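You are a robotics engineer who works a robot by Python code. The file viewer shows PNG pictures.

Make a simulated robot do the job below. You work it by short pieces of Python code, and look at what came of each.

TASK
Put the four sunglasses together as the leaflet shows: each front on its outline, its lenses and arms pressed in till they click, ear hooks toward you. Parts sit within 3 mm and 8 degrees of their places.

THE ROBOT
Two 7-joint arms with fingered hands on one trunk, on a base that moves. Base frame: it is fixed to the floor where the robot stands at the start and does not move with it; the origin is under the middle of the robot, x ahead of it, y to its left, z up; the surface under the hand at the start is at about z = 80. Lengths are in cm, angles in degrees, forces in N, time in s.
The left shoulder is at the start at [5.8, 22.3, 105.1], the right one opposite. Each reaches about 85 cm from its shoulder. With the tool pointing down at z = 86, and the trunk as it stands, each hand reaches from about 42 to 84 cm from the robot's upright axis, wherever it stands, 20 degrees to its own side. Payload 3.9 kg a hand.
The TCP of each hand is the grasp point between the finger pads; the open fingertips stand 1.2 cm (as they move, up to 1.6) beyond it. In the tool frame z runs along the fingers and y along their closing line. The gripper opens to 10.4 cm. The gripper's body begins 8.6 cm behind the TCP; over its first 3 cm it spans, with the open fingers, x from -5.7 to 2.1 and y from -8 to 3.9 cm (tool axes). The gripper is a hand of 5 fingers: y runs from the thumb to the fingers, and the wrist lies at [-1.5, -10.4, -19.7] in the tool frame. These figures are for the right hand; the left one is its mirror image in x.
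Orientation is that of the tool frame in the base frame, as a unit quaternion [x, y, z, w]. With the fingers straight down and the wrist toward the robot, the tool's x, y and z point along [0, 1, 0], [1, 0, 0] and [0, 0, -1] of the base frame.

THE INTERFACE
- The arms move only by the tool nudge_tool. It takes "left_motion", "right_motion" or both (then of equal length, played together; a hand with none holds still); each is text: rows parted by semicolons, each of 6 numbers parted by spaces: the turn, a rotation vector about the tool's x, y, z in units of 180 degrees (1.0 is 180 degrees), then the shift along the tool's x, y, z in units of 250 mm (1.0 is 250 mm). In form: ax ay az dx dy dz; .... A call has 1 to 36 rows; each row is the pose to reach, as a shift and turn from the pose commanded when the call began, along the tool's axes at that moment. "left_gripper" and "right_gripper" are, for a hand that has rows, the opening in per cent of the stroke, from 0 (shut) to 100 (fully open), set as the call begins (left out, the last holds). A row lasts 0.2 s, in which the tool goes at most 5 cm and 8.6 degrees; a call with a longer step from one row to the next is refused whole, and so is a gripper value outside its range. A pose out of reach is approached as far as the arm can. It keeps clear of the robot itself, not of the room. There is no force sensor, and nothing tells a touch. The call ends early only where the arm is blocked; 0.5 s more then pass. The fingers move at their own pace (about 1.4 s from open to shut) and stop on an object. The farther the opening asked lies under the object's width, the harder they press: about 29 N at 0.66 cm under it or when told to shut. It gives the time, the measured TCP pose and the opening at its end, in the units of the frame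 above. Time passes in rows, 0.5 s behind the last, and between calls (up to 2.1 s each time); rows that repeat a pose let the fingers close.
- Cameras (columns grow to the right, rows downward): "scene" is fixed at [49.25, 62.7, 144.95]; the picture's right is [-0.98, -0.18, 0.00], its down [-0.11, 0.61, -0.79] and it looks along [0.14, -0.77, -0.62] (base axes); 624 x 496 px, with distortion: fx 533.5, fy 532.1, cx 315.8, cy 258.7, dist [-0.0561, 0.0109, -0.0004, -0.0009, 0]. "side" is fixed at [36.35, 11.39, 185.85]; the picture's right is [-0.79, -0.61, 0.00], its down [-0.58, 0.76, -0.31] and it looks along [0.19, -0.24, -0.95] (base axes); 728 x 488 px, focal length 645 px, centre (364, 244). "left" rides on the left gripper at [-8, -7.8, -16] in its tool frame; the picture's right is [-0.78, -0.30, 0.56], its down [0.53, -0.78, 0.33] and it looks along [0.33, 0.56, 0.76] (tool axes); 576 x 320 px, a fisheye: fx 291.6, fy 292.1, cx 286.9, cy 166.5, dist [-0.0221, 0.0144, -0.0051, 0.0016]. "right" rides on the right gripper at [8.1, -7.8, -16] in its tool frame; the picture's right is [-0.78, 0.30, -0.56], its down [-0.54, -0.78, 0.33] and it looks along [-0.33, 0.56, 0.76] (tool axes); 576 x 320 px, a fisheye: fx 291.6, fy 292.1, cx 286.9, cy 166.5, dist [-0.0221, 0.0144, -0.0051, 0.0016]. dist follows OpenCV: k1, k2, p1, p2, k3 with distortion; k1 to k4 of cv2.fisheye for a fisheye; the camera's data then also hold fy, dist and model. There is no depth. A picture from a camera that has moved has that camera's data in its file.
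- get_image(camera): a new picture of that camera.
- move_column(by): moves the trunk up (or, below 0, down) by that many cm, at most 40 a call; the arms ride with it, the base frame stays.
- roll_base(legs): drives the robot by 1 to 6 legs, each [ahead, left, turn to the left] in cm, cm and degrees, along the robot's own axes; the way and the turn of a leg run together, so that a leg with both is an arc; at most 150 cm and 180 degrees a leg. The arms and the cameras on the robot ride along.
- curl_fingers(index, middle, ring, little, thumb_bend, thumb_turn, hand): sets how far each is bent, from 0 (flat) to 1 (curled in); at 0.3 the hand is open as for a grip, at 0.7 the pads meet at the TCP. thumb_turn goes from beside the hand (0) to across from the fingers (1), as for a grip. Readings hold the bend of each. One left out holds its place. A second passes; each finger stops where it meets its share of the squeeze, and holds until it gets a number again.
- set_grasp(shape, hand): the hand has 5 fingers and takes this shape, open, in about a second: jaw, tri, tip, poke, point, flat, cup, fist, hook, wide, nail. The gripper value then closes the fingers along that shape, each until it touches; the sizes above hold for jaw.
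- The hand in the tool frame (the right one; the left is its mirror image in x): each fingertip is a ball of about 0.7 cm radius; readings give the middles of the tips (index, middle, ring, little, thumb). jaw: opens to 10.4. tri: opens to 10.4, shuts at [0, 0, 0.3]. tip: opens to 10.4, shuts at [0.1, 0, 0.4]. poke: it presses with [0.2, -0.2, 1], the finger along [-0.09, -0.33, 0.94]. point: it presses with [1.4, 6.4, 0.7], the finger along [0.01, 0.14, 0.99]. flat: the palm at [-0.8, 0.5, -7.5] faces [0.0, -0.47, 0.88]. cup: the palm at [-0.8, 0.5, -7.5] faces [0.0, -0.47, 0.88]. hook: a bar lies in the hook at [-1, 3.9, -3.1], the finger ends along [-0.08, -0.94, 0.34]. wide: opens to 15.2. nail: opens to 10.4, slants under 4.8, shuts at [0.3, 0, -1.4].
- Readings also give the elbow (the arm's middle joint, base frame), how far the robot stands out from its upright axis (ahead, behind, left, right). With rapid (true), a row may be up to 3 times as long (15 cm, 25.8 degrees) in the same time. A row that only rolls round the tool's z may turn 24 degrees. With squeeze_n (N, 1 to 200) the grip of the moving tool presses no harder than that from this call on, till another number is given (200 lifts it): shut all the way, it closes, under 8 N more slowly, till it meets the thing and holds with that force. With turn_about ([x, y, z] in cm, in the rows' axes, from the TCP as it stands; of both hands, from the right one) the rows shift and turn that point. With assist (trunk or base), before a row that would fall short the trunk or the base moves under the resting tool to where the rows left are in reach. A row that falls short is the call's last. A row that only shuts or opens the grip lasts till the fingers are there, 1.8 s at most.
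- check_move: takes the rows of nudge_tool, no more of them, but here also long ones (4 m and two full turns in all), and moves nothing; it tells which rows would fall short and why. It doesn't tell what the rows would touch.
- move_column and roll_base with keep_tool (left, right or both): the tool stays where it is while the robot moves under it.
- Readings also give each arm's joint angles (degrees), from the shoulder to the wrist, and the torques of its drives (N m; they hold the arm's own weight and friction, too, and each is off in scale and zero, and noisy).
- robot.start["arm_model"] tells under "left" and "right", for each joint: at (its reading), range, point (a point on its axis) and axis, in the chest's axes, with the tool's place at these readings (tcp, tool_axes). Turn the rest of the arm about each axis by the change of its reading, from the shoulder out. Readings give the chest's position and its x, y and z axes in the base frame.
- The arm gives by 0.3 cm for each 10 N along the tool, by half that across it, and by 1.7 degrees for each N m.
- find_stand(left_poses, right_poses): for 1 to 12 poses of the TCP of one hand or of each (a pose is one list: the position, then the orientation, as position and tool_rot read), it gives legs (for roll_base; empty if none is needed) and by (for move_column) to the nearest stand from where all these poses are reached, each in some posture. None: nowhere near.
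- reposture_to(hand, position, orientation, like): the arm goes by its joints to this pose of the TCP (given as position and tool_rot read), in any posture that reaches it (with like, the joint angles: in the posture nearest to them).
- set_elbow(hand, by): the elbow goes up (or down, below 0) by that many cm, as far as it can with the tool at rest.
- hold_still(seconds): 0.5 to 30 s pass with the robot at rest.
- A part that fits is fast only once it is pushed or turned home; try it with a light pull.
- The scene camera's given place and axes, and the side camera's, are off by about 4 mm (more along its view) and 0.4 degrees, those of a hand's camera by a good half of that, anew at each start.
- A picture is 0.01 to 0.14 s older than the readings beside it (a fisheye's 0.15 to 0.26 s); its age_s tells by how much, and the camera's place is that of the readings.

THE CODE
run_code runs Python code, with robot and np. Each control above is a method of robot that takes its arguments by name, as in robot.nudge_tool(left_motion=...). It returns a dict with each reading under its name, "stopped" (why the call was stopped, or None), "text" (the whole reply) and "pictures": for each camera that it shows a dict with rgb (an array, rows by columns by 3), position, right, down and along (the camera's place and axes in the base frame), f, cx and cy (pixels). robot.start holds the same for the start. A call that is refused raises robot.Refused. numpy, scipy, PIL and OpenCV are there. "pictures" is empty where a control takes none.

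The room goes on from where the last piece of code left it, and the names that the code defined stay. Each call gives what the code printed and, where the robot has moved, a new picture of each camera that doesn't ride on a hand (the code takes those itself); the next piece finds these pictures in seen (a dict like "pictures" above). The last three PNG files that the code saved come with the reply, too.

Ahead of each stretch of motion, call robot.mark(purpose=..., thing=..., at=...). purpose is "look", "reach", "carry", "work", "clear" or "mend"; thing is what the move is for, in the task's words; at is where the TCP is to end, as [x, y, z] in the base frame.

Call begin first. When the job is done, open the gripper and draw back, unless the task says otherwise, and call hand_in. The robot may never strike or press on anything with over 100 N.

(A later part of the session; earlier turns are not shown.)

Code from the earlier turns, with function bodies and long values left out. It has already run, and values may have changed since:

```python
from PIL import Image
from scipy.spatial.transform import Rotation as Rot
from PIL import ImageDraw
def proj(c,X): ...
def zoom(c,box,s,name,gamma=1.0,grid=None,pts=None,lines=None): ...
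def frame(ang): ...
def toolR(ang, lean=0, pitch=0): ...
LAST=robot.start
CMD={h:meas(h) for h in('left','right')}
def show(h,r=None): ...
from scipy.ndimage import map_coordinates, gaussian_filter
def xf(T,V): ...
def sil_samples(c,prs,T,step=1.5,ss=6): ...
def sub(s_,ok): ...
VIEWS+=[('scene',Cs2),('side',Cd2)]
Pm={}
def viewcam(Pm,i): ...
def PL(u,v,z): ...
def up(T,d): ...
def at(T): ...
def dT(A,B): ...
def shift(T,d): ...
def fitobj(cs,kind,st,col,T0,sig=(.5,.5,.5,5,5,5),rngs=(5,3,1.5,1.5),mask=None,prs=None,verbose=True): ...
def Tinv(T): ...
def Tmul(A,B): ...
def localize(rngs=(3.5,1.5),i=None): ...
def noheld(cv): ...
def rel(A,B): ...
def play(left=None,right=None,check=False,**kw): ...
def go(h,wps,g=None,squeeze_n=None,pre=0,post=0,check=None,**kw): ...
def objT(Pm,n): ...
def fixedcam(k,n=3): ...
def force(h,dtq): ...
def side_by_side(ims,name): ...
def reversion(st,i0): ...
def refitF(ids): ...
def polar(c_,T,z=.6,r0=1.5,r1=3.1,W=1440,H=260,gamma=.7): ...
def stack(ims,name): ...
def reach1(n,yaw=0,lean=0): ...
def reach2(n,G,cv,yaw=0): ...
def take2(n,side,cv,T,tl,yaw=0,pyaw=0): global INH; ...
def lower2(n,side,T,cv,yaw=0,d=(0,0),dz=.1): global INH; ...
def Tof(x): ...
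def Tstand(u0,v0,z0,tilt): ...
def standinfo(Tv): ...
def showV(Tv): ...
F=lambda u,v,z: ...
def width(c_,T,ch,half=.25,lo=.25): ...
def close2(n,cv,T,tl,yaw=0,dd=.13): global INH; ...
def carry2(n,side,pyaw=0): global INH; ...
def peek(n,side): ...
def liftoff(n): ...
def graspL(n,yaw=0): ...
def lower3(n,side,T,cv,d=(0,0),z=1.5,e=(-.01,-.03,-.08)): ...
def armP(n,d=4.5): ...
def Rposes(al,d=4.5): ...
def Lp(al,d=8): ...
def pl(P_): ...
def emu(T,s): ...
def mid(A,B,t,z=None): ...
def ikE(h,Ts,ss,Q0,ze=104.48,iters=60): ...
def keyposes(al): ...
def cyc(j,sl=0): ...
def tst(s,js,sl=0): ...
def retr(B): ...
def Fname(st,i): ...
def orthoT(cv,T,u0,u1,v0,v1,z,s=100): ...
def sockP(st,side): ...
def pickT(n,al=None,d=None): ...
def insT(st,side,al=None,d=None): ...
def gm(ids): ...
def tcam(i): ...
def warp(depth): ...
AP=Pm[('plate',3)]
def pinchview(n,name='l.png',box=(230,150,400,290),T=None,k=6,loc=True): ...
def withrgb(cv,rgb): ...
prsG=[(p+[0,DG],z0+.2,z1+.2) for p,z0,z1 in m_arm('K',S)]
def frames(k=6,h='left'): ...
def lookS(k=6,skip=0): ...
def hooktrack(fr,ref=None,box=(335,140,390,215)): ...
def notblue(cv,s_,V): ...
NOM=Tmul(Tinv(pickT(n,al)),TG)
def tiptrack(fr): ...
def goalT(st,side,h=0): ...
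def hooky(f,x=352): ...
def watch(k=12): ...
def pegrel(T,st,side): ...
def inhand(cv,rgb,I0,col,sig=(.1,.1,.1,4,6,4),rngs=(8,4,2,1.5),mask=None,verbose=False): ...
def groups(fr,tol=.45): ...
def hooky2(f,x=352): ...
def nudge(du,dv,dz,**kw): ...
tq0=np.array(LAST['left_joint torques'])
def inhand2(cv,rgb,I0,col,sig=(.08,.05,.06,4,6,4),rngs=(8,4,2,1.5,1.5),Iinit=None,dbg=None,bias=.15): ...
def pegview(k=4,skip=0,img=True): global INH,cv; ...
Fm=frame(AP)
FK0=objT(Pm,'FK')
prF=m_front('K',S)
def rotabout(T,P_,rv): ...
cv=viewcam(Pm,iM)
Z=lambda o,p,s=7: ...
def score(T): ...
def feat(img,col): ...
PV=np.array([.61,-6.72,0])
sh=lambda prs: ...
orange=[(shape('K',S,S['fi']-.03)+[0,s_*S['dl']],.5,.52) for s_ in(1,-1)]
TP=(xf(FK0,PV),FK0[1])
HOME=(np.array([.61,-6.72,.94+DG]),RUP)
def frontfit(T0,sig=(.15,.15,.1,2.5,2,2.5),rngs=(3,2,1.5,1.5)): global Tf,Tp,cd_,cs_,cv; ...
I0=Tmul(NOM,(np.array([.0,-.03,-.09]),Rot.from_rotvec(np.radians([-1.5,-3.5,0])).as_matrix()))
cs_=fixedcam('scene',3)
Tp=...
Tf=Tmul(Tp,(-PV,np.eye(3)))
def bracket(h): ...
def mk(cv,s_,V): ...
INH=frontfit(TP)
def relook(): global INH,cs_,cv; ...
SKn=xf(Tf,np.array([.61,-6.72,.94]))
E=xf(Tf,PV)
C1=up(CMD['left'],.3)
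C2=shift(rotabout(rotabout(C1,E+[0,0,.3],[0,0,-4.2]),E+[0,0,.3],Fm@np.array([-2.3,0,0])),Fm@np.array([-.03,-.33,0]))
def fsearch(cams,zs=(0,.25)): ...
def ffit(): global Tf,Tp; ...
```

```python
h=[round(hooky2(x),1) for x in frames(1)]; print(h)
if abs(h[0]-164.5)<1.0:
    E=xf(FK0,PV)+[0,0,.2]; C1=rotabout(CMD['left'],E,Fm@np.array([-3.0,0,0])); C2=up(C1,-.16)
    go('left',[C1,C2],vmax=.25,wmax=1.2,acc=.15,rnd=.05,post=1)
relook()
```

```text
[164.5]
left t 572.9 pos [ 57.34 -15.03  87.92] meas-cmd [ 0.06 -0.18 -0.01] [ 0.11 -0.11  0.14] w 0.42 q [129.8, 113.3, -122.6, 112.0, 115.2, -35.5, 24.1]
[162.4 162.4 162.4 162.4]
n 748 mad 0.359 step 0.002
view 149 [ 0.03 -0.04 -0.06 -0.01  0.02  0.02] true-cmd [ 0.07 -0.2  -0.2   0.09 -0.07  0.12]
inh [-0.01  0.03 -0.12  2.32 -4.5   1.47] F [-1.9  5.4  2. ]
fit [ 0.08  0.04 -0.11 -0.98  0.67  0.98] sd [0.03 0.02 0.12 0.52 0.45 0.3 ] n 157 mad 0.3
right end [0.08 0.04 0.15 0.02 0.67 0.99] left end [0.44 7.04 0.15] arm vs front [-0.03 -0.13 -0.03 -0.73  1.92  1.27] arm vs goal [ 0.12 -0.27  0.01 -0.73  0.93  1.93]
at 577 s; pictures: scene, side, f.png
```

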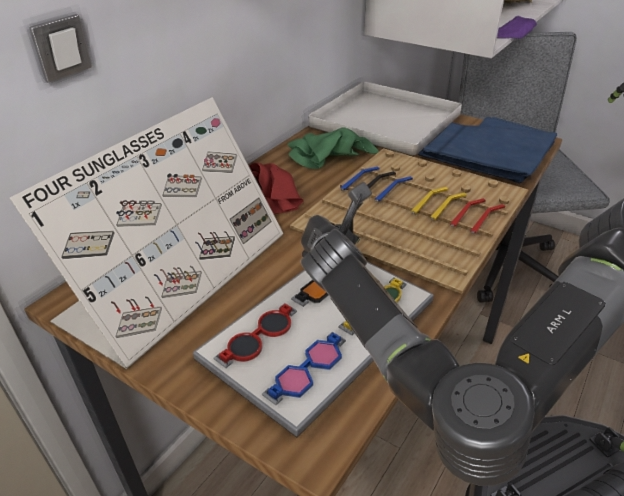

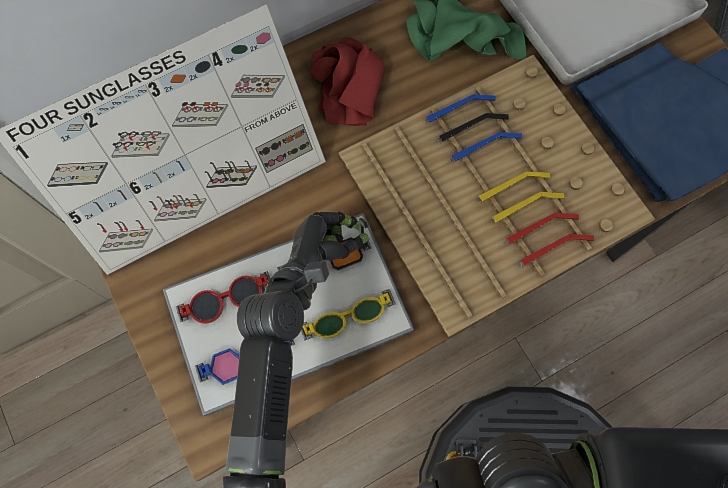

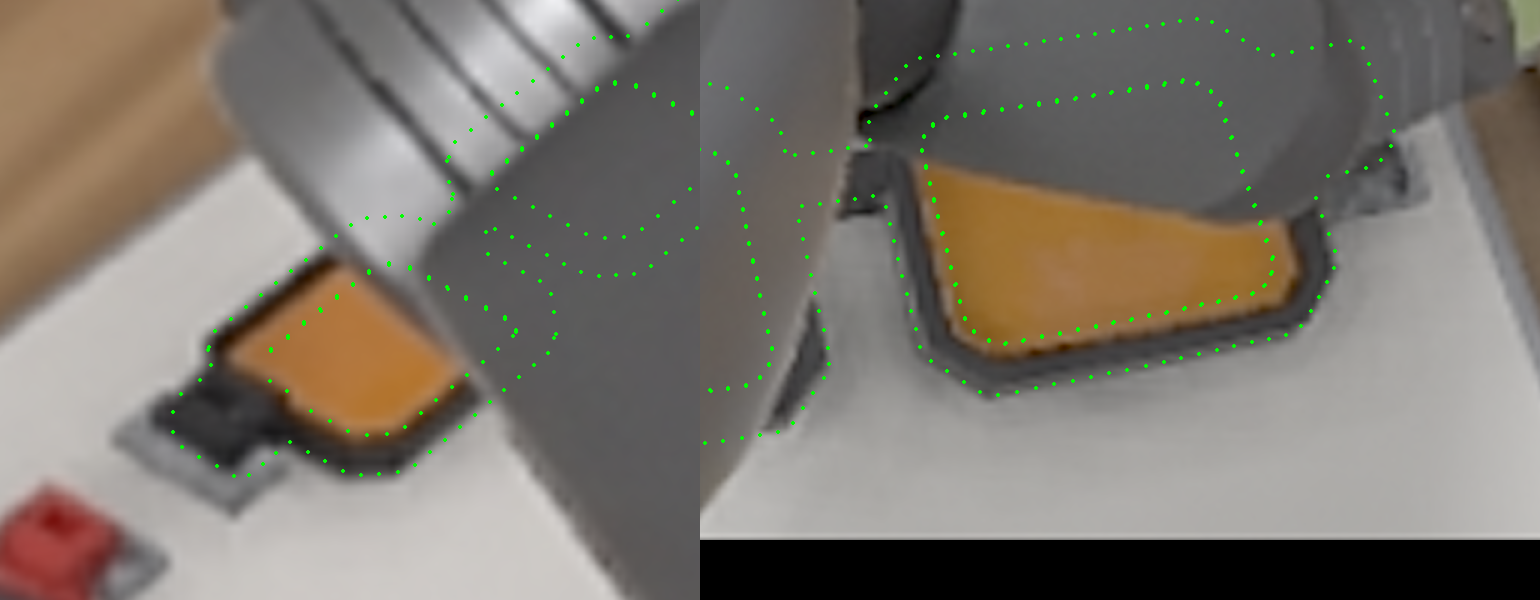

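```python
robot.mark(purpose='work',thing='black arm',at=at(up(CMD['left'],-.3)))
CB=CMD['left']; tq0=np.array(LAST['left_joint torques']); AX=xf(FK0,np.array([.61,-6.72,5.4]))
def pressT(dz,dv,yw,du=-.1): return shift(rotabout(CB,AX,[0,0,yw]),Fm@np.array([du,dv,-dz]))
r=play(left=[pressT(*x) for x in((.05,.05,0,-.05),(.2,.12,.8),(.4,.18,2),(.6,.22,3.2),(.8,.25,4.2),(.93,.26,4.8))],squeeze_n=20); show('left')
relook(); print('tcp z',cv['pose'][0][2])
```

```text
left t 579.4 pos [ 57.1  -14.81  87.5 ] meas-cmd [-0.18 -0.26  0.5 ] [-0.57 -0.42 -0.33] w 0.44 q [126.1, 115.1, -121.1, 115.3, 109.7, -30.2, 30.3]
[161.  160.9 160.9 161.3]
n 747 mad 0.343 step 0.004
view 150 [ 0.    0.01 -0.12  0.04  0.   -0.02] true-cmd [-0.13 -0.25  0.45 -0.51 -0.5  -0.32]
inh [ 0.05 -0.15 -0.17  3.14 -0.75  1.05] F [ 2.  -7.2  9.3]
fit [ 0.08  0.06 -0.21  1.68  0.77  2.68] sd [0.04 0.02 0.11 0.52 0.42 0.33] n 154 mad 0.21
right end [ 0.08  0.06 -0.21  0.7   0.76  0.68] left end [ 0.52  7.05 -0.04] arm vs front [-0.25 -0.39  0.09 -1.    1.   -0.07] arm vs goal [-0.09 -0.19  0.07 -0.31  0.31  0.69]
tcp z 87.45810930841091
at 583 s; pictures: scene, side, f.png
```

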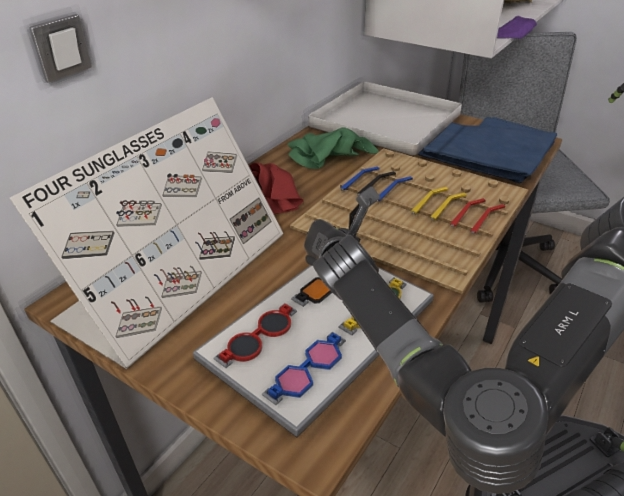

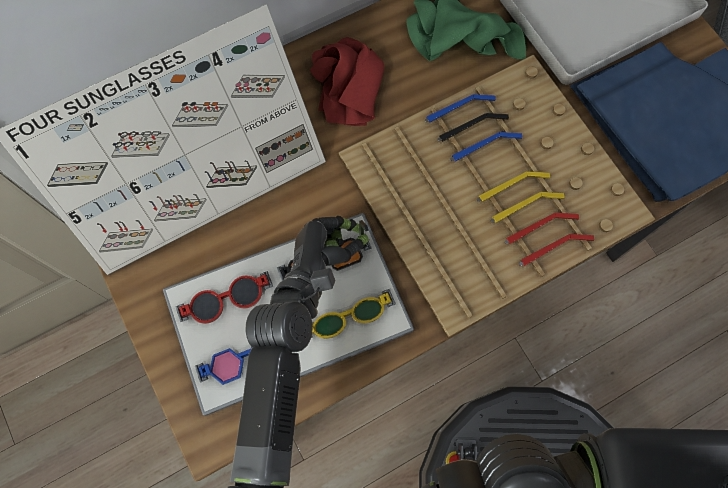

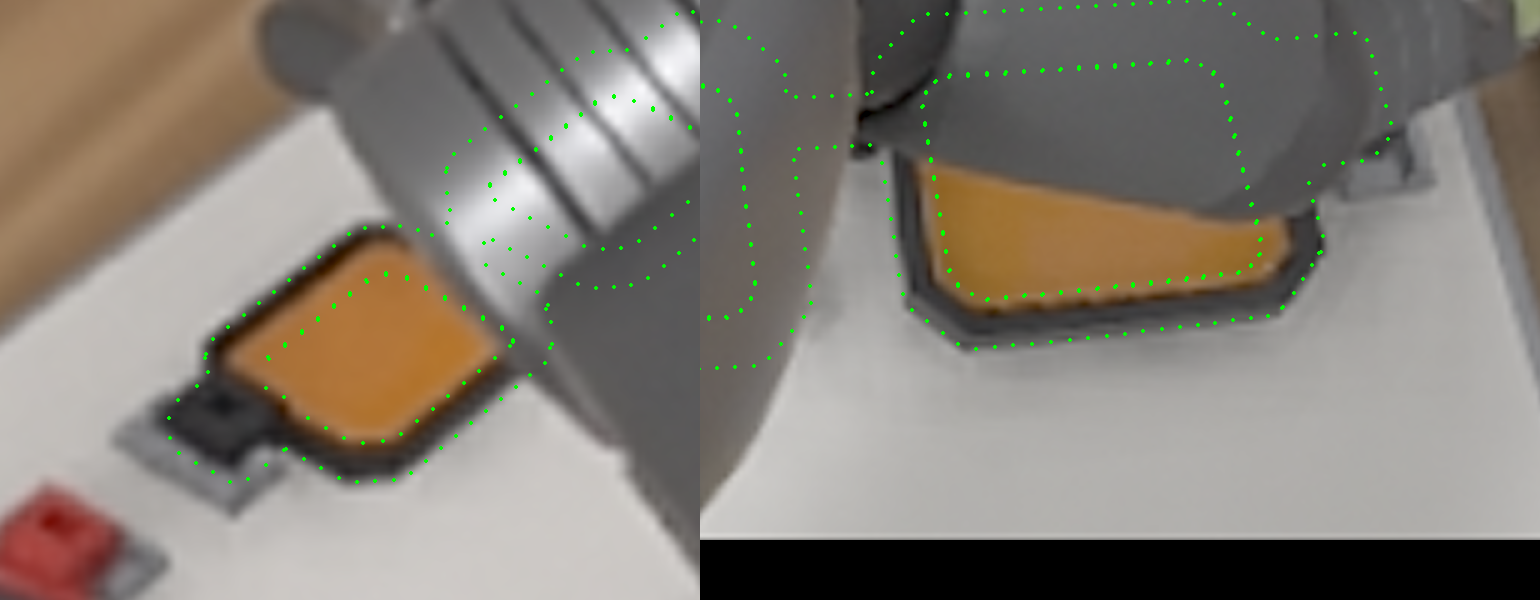

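```python
r=play(left=[pressT(*x) for x in((1.1,.29,5.4),(1.3,.32,6),(1.5,.34,6.6),(1.62,.35,7))]); show('left')
relook(); print('tcp z',cv['pose'][0][2],LAST['left_fingertips'][0],LAST['left_fingertips'][4])
zoom(cv,(230,135,390,270),7,'l.png',.6,pts=sil_samples(cv,prsG,Tmul(cv['pose'],INH),step=3)['p'])
```

```text
left t 586.5 pos [ 57.12 -14.65  87.26] meas-cmd [-0.19 -0.19  0.95] [-0.78 -0.49 -0.41] w 0.47 q [124.0, 115.3, -120.7, 116.5, 106.6, -27.2, 34.0]
[157.1 157.1 157.1 157.1]
n 745 mad 0.314 step 0.002
view 151 [ 0.01 -0.03 -0.12  0.05  0.   -0.  ] true-cmd [-0.09 -0.25  0.86 -0.75 -0.51 -0.42]
inh [ 0.05 -0.37 -0.22  4.15  1.75  1.9 ] F [  3.6 -11.4  14.8]
fit [ 0.16  0.12 -0.27  0.05  0.7   2.04] sd [0.04 0.03 0.09 0.48 0.42 0.35] n 162 mad 0.2
right end [ 0.16  0.12 -0.27  1.06  0.69  1.04] left end [ 0.51  7.11 -0.02] arm vs front [-0.29 -0.39  0.14 -0.57  1.78  0.65] arm vs goal [-0.07 -0.12  0.15  0.47  0.73  1.35]
tcp z 87.17015056454525 [-0.08, 1.1, 0.38] [-0.29, -0.83, 0.34]
at 591 s; pictures: scene, side, f.png, l.png
```

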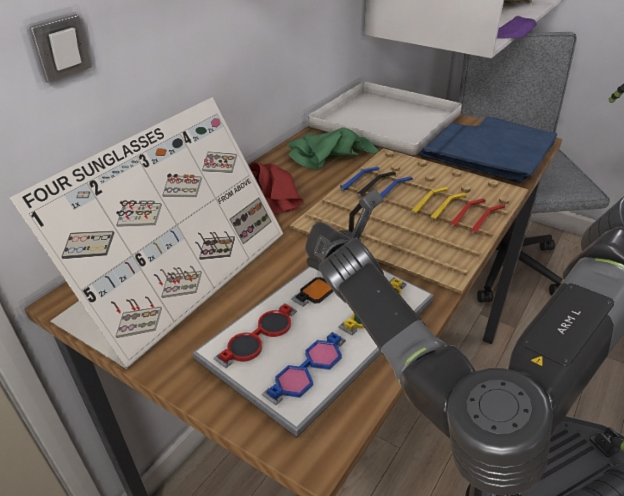

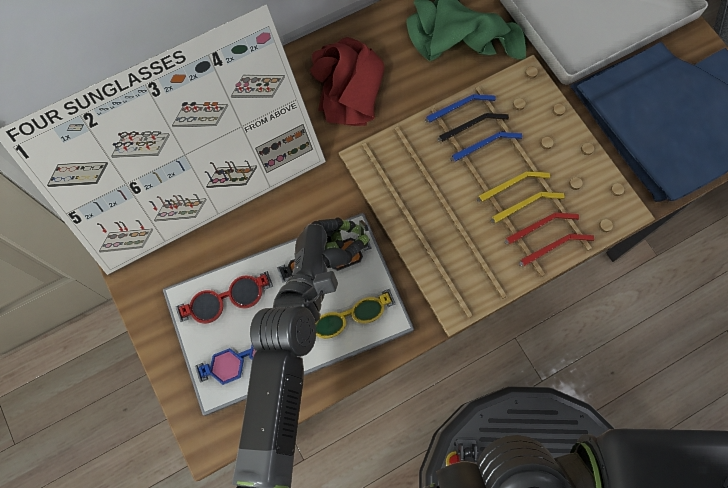

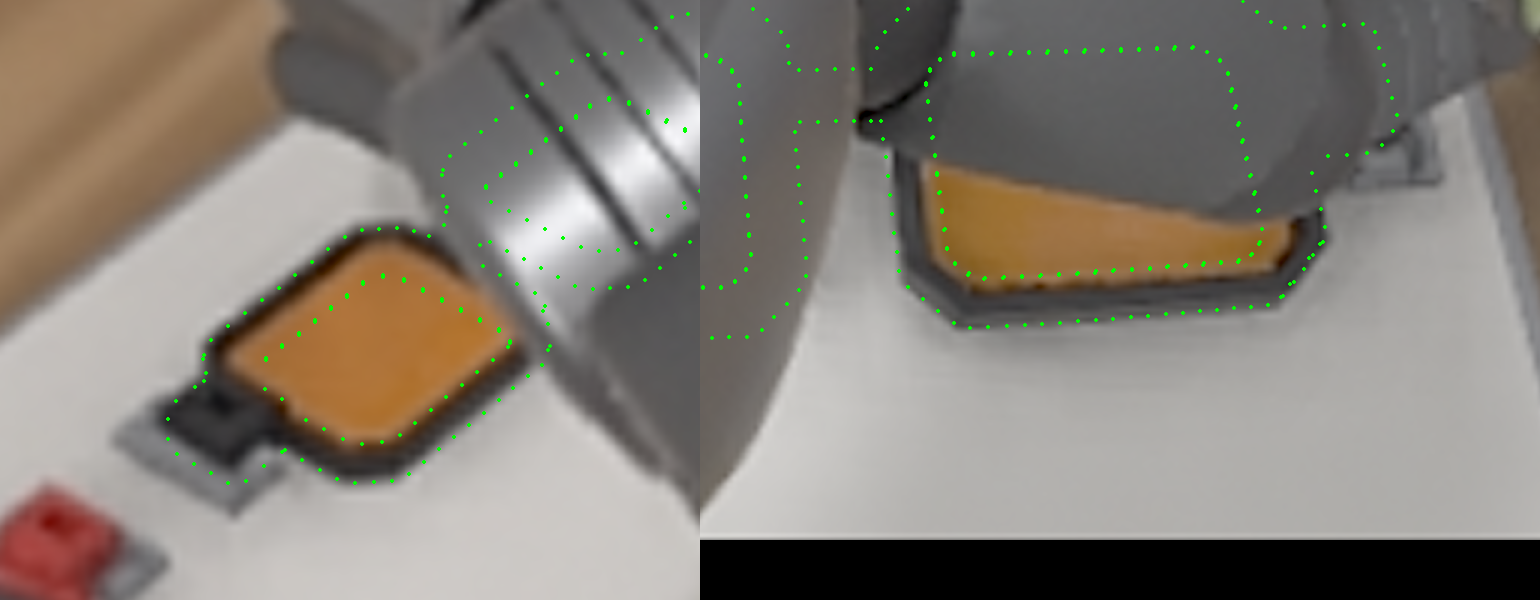

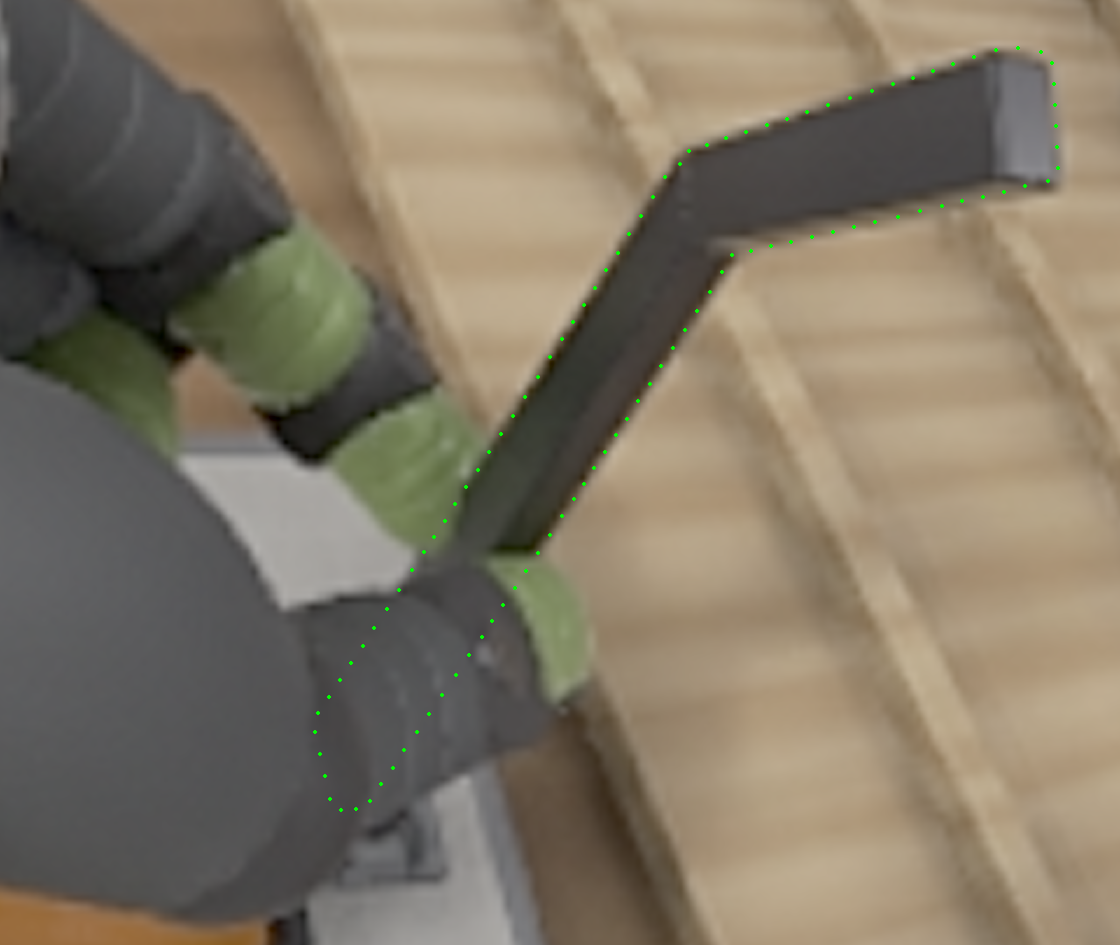

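```python
print(dT(CMD['left'],CB))
r=play(left=[pressT(*x) for x in((1.4,.33,6.3),(1.05,.28,5.1),(.7,.22,3.7),(.45,.16,2.4),(.3,.1,1.6),(.25,.07,1.3))],squeeze_n=12); show('left')
relook(); print('tcp z',cv['pose'][0][2])
```

```text
[ 0.02  0.38 -1.62 -0.    0.    7.  ]
left t 594.4 pos [ 57.18 -14.79  87.69] meas-cmd [-0.04 -0.06  0.01] [ 0.08 -0.12 -0.1 ] w 0.48 q [129.5, 114.4, -122.5, 113.0, 113.5, -34.7, 25.6]
[162.  161.7 161.6 163.3]
n 744 mad 0.325 step 0.003
view 152 [-0.01 -0.07 -0.11  0.02  0.03 -0.  ] true-cmd [-0.02 -0.04 -0.15  0.06 -0.1  -0.03]
inh [ 0.05 -0.22 -0.15  2.73 -3.22 -0.31] F [ 1.6 -1.5 -0.2]
fit [0.11 0.14 0.12 0.85 0.49 3.36] sd [0.04 0.02 0.12 0.55 0.44 0.32] n 146 mad 0.21
right end [ 0.12  0.14  0.12 -0.14  0.51  1.36] left end [0.39 7.13 0.09] arm vs front [-0.26 -0.2   0.01 -0.28  2.37 -0.46] arm vs goal [-0.09 -0.33  0.15 -0.43  1.01  0.05]
tcp z 87.53699596672516
at 599 s; pictures: scene, side, f.png
```

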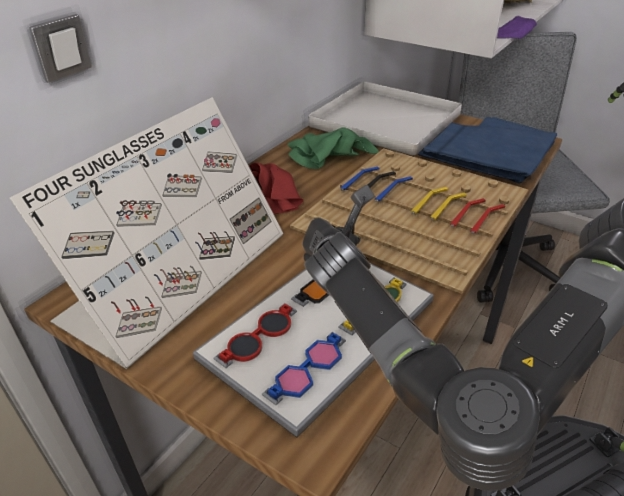

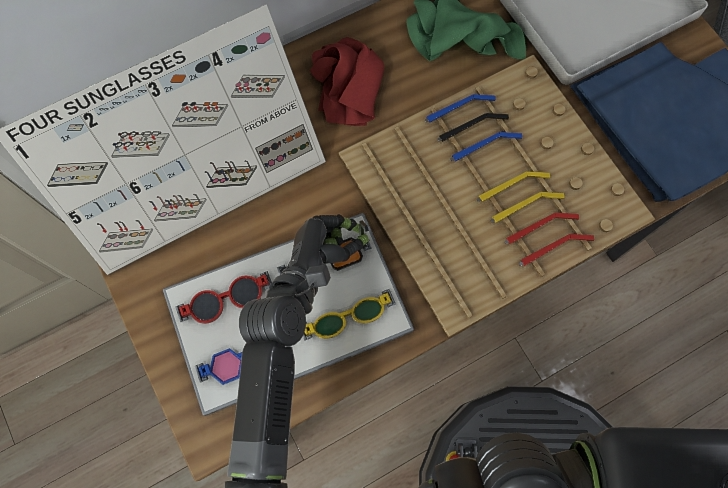

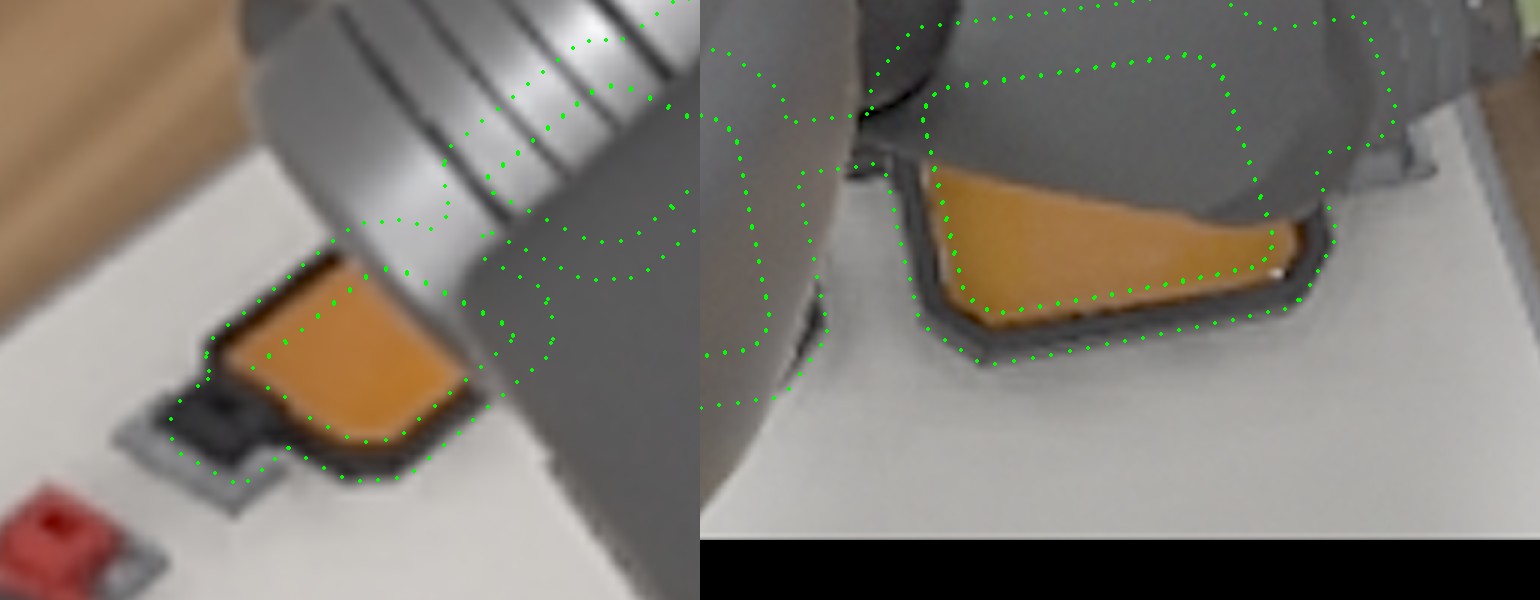

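```python
B=CMD['left']; R1=shift(B,Fm@np.array([0,2.2,1.2])); R2=(B[0]+Fm@np.array([0,4.5,4.5]),B[1])
robot.mark(purpose='clear',thing='black arm',at=at(R2))
go('left',[R1,R2],g=24,pre=3,vmax=1.8,acc=.6,rnd=1.0)
c,fr=lookS(5,1); c['skip']=['FK']; cv=localize(); cs_=fixedcam('scene',4); cd_=fixedcam('side',4)
G=goalT('K',-1)
zoom(cv,(200,130,420,320),6,'l.png',.5,pts=np.r_[sil_samples(cv,prF,FK0,step=3)['p'],sil_samples(cv,prsG,G,step=3)['p']])
side_by_side([zoom(cs_,(280,185,390,305),7,None,.7,pts=np.r_[sil_samples(cs_,prF,FK0,step=3)['p'],sil_samples(cs_,prsG,G,step=3)['p']]),zoom(cd_,(270,195,390,295),7,None,.7,pts=np.r_[sil_samples(cd_,prF,FK0,step=3)['p'],sil_samples(cd_,prsG,G,step=3)['p']])],'f.png')
```

```text
left t 602.4 pos [ 59.57 -10.87  92.24] meas-cmd [ 0.07 -0.02  0.06] [ 0.08 -0.01 -0.04] w 2.58 q [129.7, 116.4, -111.8, 108.0, 118.1, -47.2, 23.4]
n 643 mad 0.379 step 0.002
view 153 [-0.02  0.02 -0.08  0.   -0.03 -0.03] true-cmd [ 0.07 -0.02 -0.07  0.09 -0.03 -0.08]
at 611 s; pictures: scene, side, l.png, f.png
```

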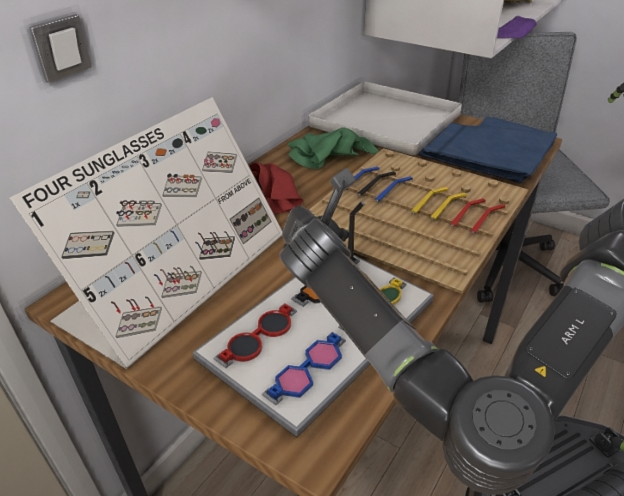

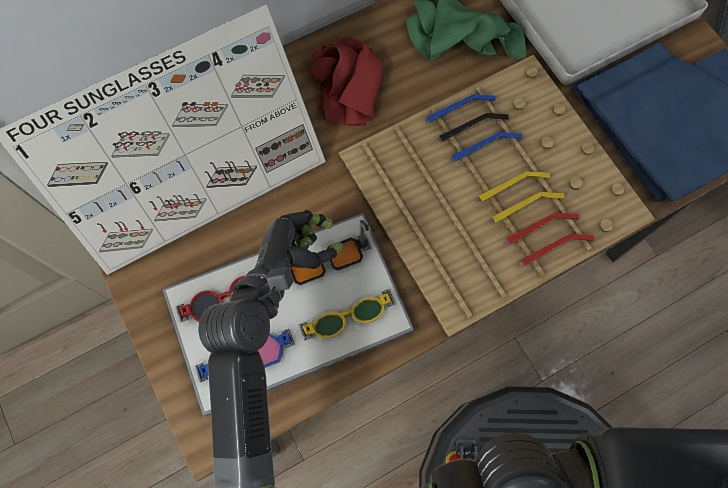

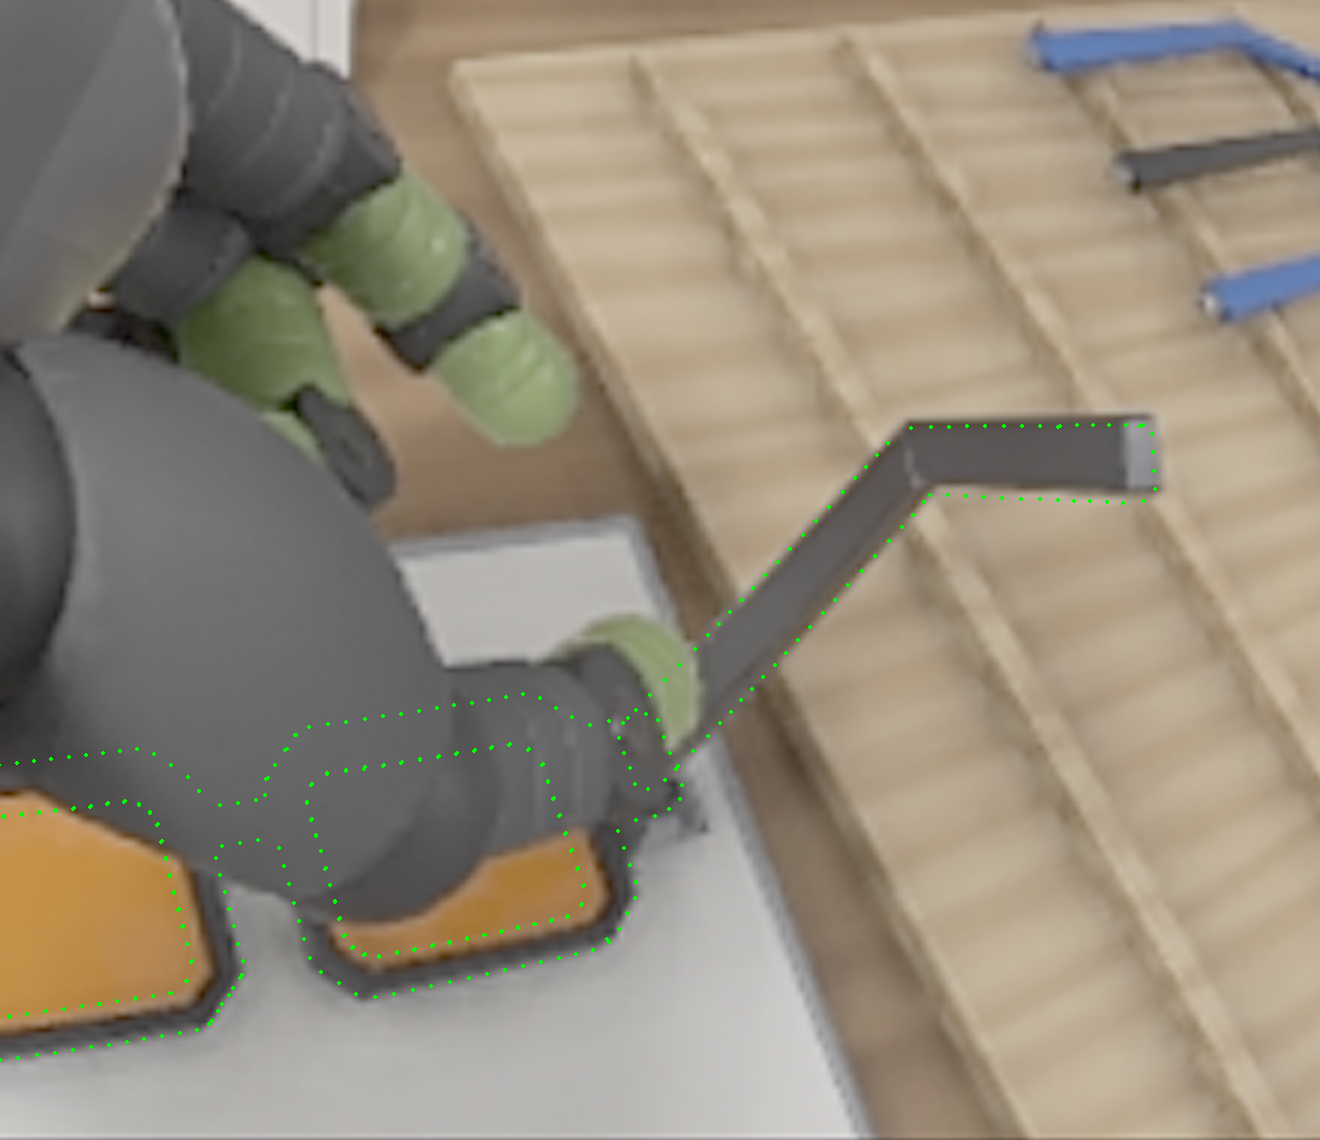

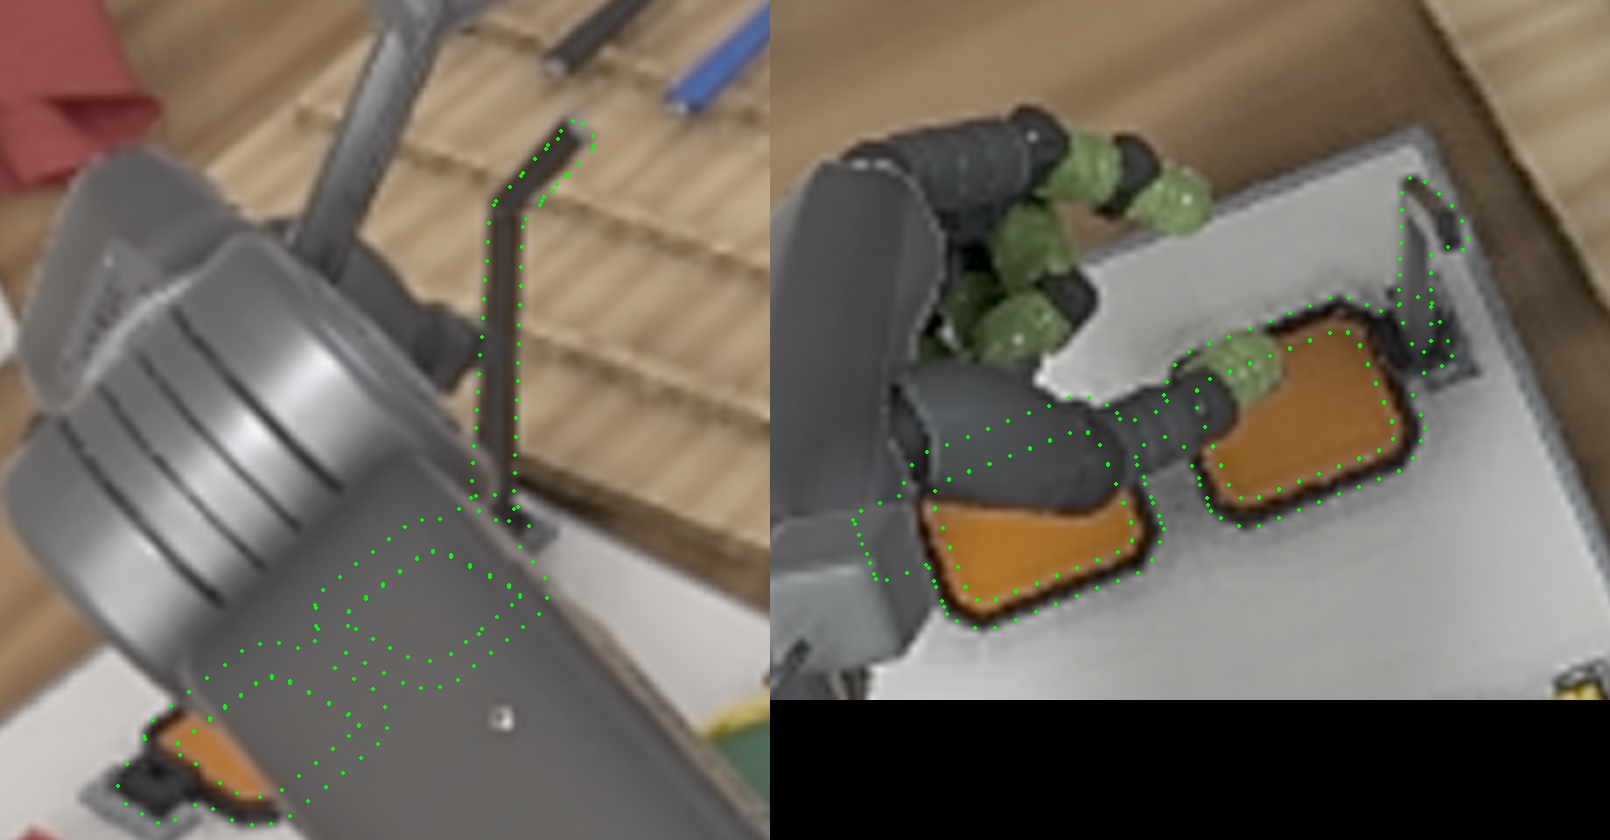

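```python
for k in('scene','side'): Pm[('bias',k,'Kc')]=Pm[('bias',k,'K')]
Pm[('bias','left','Kc')]=.2
def mka(cv,s_,V):
    y=V[s_['a'],1]
    return y>(2.0 if cv['name']!='scene' else -1.5)
for cams in([noheld(cv),cs_,cd_],[noheld(cv),cs_]):
  for col in('K','Kc'):
    T=fitobj(cams,'arm','K',col,G,sig=(.15,.4,.15,.5,1,.5),rngs=(3,2,1.5,1.5),prs=prsG,mask=mka); print(col,rel(T,G))
VIEWS[-1][1].pop('skip'); reversion('K',len(VIEWS)-1); refitF([len(VIEWS)-1]); print(rel(objT(Pm,'FK'),FK0))
```

```text
fit [-0.05 -0.27  0.03 -0.69  0.84  0.06] sd [0.02 0.03 0.03 0.26 0.64 0.15] n 257 mad 0.11
K [-0.05 -0.27  0.03 -0.69  0.84  0.06]
fit [-0.04 -0.26  0.03 -0.57  0.98  0.13] sd [0.02 0.03 0.03 0.27 0.64 0.16] n 259 mad 0.12
Kc [-0.04 -0.26  0.03 -0.57  0.98  0.13]
fit [-0.07 -0.3   0.08 -0.51  0.96  0.14] sd [0.04 0.06 0.06 0.32 0.71 0.17] n 217 mad 0.1
K [-0.07 -0.3   0.08 -0.51  0.96  0.14]
fit [-0.07 -0.28  0.07 -0.48  1.06  0.18] sd [0.03 0.06 0.06 0.31 0.71 0.17] n 224 mad 0.12
Kc [-0.07 -0.28  0.07 -0.48  1.06  0.18]
fronts {'R': [-0.12, 0.06, 0.1], 'K': [-0.07, -0.01, 0.05], 'B': [-0.13, 0.06, 0.1], 'Y': [-0.04, -0.01, -0.02]}
[-0.01  0.04  0.    0.    0.    0.07]
at 611 s; pictures: none, as the robot has not moved
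```

```python
V1=(B[0]+Fm@np.array([0,4.0,12.5]),toolR(AP,33)); robot.mark(purpose='clear',thing='black arm',at=at(V1))
go('left',[V1],vmax=2.5)
cs_=fixedcam('scene',10); cd_=fixedcam('side',4); c,fr=lookS(4); cv=localize()
G=goalT('K',-1); u=proj(cs_,np.array([sockP('K',-1)]))[0]; box=(u[0]-15,u[1]-18,u[0]+15,u[1]+12)
old=viewcam(Pm,131); print(VIEWS[131][0])
side_by_side([zoom(cs_,box,18,None,.45),zoom(cs_,box,18,None,.45,pts=np.r_[sil_samples(cs_,prsG,up(G,.27),step=1)['p'],proj(cs_,xf(objT(Pm,'FK'),np.array([[a,b,.94] for a in(-.18,.6,1.37) for b in(-5.9,-7.35)])))]),zoom(old,box,18,None,.45)],'f.png')
u=proj(cv,np.array([sockP('K',-1)]))[0]; zoom(cv,(u[0]-40,u[1]-50,u[0]+40,u[1]+20),10,'l.png',.45)
```

```text
left t 612.9 pos [ 59.21 -11.33 100.08] meas-cmd [-0.04 -0.05 -0.1 ] [-0.07  0.19  0.12] w 2.58 q [124.3, 105.4, -87.4, 112.6, 97.9, -68.8, 43.1]
n 928 mad 0.282 step 0.001
view 154 [-0.01 -0.03 -0.02 -0.04  0.01  0.  ] true-cmd [-0.03 -0.1  -0.14 -0.23  0.09  0.11]
scene
at 623 s; pictures: scene, side, f.png, l.png
```

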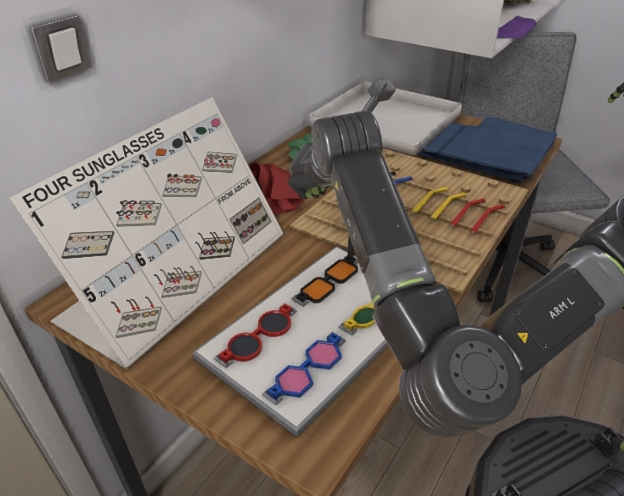

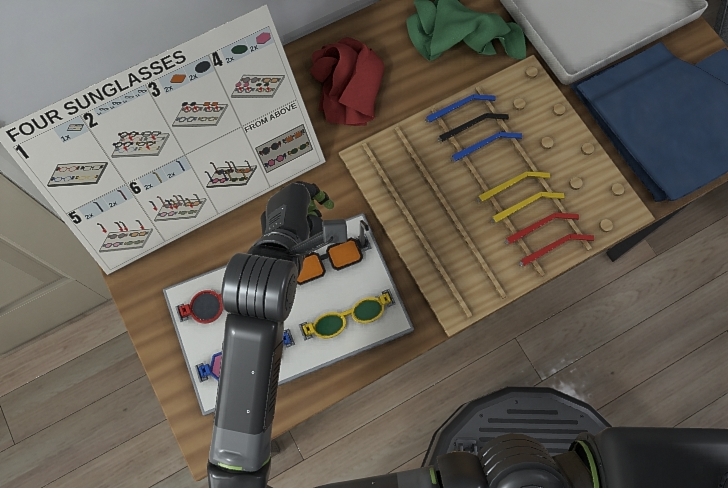

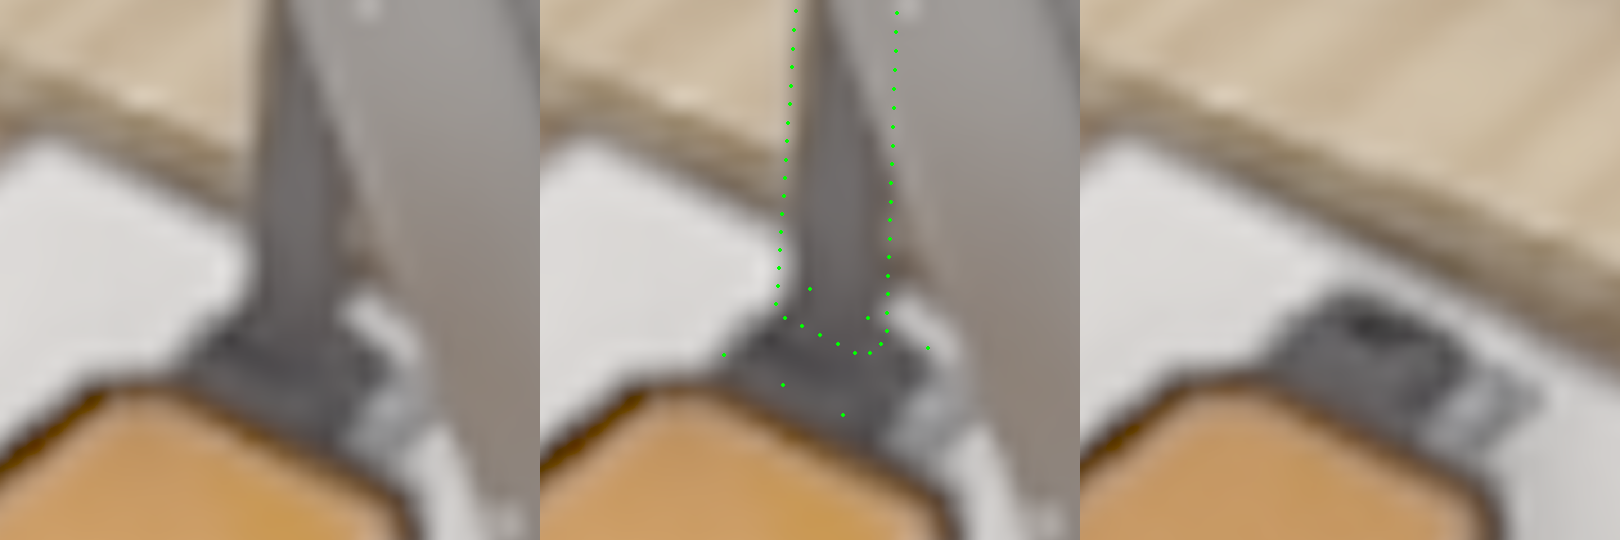

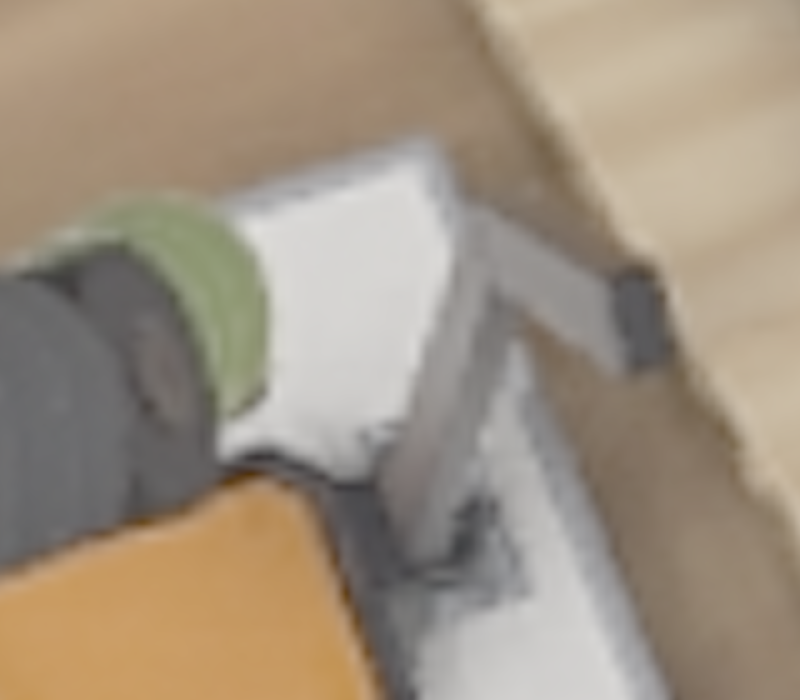

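```python
def orthoA(cv,T,z,u0=-1.,u1=1.,v0=-1.0,v1=1.2,s=100):
    a=orthoT(cv,T,u0,u1,v0,v1,z,s); a=255*(np.clip(a,0,255)/255)**.7; im=Image.fromarray(a.astype(np.uint8)); d=ImageDraw.Draw(im)
    for v in(0,.5): x=(v1-v)*s; d.line([(x,0),(x,25)],fill=(0,255,0)); d.line([(x,im.height-25),(x,im.height)],fill=(0,255,0))
    return im
sel=[(76,2),(110,4),(29,6),(47,7),(12,3),(24,5),(135,7),(135,6),(135,5),(139,4),(13,3),(28,6),(73,2),(140,7)]
ims=[]
for i,k in sel:
    c_=viewcam(Pm,i); T=objT(Pm,'a%d'%k); im=orthoA(c_,T,0 if (Tinv(T)[1]@(c_['position']-T[0]))[1]<0 else -.2); ImageDraw.Draw(im).text((2,30),'v%d a%d %s'%(i,k,np.round(Tinv(T)[1]@(c_['position']-T[0])).astype(int)),fill=(255,0,255)); ims.append(im)
W=Image.new('RGB',(220*7,400)); [W.paste(im,(220*(k%7),200*(k//7))) for k,im in enumerate(ims)]; W.save('s.png')
# block height by parallax
def ncc(a,b): a=a-a.mean(); b=b-b.mean(); return (a*b).sum()/np.sqrt((a*a).sum()*(b*b).sum())
for stt,sd_,pairs in(('B',1,[(65,130),(65,133),(130,133)]),('Y',1,[(34,133),(34,130)]),('B',-1,[(43,133),(101,133)]),('R',-1,[(41,133)]),('R',1,[(69,133)])):
    for i,j in pairs:
        zs=np.arange(.6,1.5,.02); sc=[]
        for z in zs:
            o=[orthoT(viewcam(Pm,k),objT(Pm,Fname(stt,k)),.05,1.15,sd_*6.7-.5,sd_*6.7+.5,z,30).mean(2) for k in(i,j)]; sc.append(ncc(*o))
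        print(stt,sd_,i,j,round(zs[np.argmax(sc)],2),round(max(sc),2))
```

```text
B 1 65 130 1.36 0.73
B 1 65 133 0.94 0.69
B 1 130 133 1.0 0.86
Y 1 34 133 1.04 0.88
Y 1 34 130 1.02 0.82
B -1 43 133 0.9 0.67
B -1 101 133 0.92 0.69
R -1 41 133 0.9 0.78
R 1 69 133 1.0 0.75
at 623 s; pictures: s.png
```

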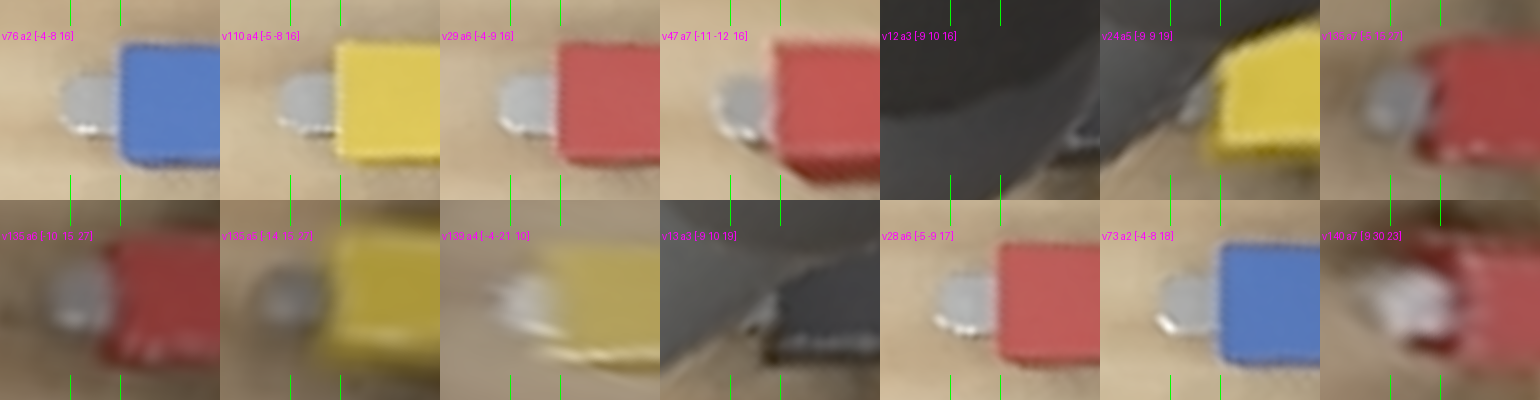

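```python
for i in range(48,73):
    k,c_=VIEWS[i]
    if k=='right': cv_=viewcam(Pm,i); print(i,np.round(frame(AP).T@(cv_['pose'][0]-PL(0,0,81.88)),2),dT(cv_['pose'],cv_['cmd'])[2],c_['tips'][0,1])
```

```text
48 [5.24 5.5  2.97] -0.11 2.68
49 [5.33 5.29 1.78] 0.05 2.68
50 [5.31 5.39 1.62] -0.11 2.68
51 [5.22 5.58 1.61] -0.11 3.5
52 [5.28 5.44 5.14] -0.11 0.99
54 [5.23 5.28 1.72] 1.68 1.32
55 [5.17 5.51 5.01] -0.23 1.51
56 [5.2  5.17 1.49] 1.05 0.61
57 [5.21 5.19 1.52] 2.08 0.6
58 [5.6  3.91 5.35] 0.06 1.45
59 [  7.27 -59.82   2.22] -0.1 3.4
62 [  7.43 -59.53   0.2 ] -0.11 3.4
63 [ 5.43 12.33  2.93] -0.09 2.56
64 [ 5.24 12.09  1.66] -0.1 2.56
65 [ 5.35 12.32  1.64] -0.14 2.56
66 [ 5.39 12.38  1.67] -0.12 3.45
67 [ 5.13 12.14  1.56] 1.12 0.94
68 [5.57 8.05 2.63] 0.14 0.94
69 [5.4  7.61 1.7 ] 0.61 1.1
70 [5.16 1.99 3.64] -0.05 1.0
71 [5.1  5.53 1.56] 1.17 1.0
72 [5.28 3.8  5.22] -0.07 1.0
at 623 s; pictures: none, as the robot has not moved
```

```python
ims=[]
for i in(66,68,70,72,130):
    c_=viewcam(Pm,i); side_=1 if i in(66,68) else -1; F=objT(Pm,Fname('R',i)); T=(xf(F,np.array([0,side_*Pm['dl'],0])),F[1])
    a=orthoT(c_,T,-3,3,-3,3,.6,65); im=Image.fromarray((255*(np.clip(a,0,255)/255)**.6).astype(np.uint8)); ImageDraw.Draw(im).text((2,2),'v%d %s'%(i,np.round(T[1].T@(c_['position']-T[0]))),fill=(0,0,255)); ims.append(im)
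side_by_side(ims[:4],'s.png')
stack([polar(viewcam(Pm,i),(xf(objT(Pm,Fname('R',i)),np.array([0,s_*Pm['dl'],0])),objT(Pm,Fname('R',i))[1]),r0=1.7,r1=2.9,H=200) for i,s_ in((66,1),(68,1),(70,-1),(72,-1),(130,1))],'p.png')
```

```text
at 623 s; pictures: s.png, p.png
```

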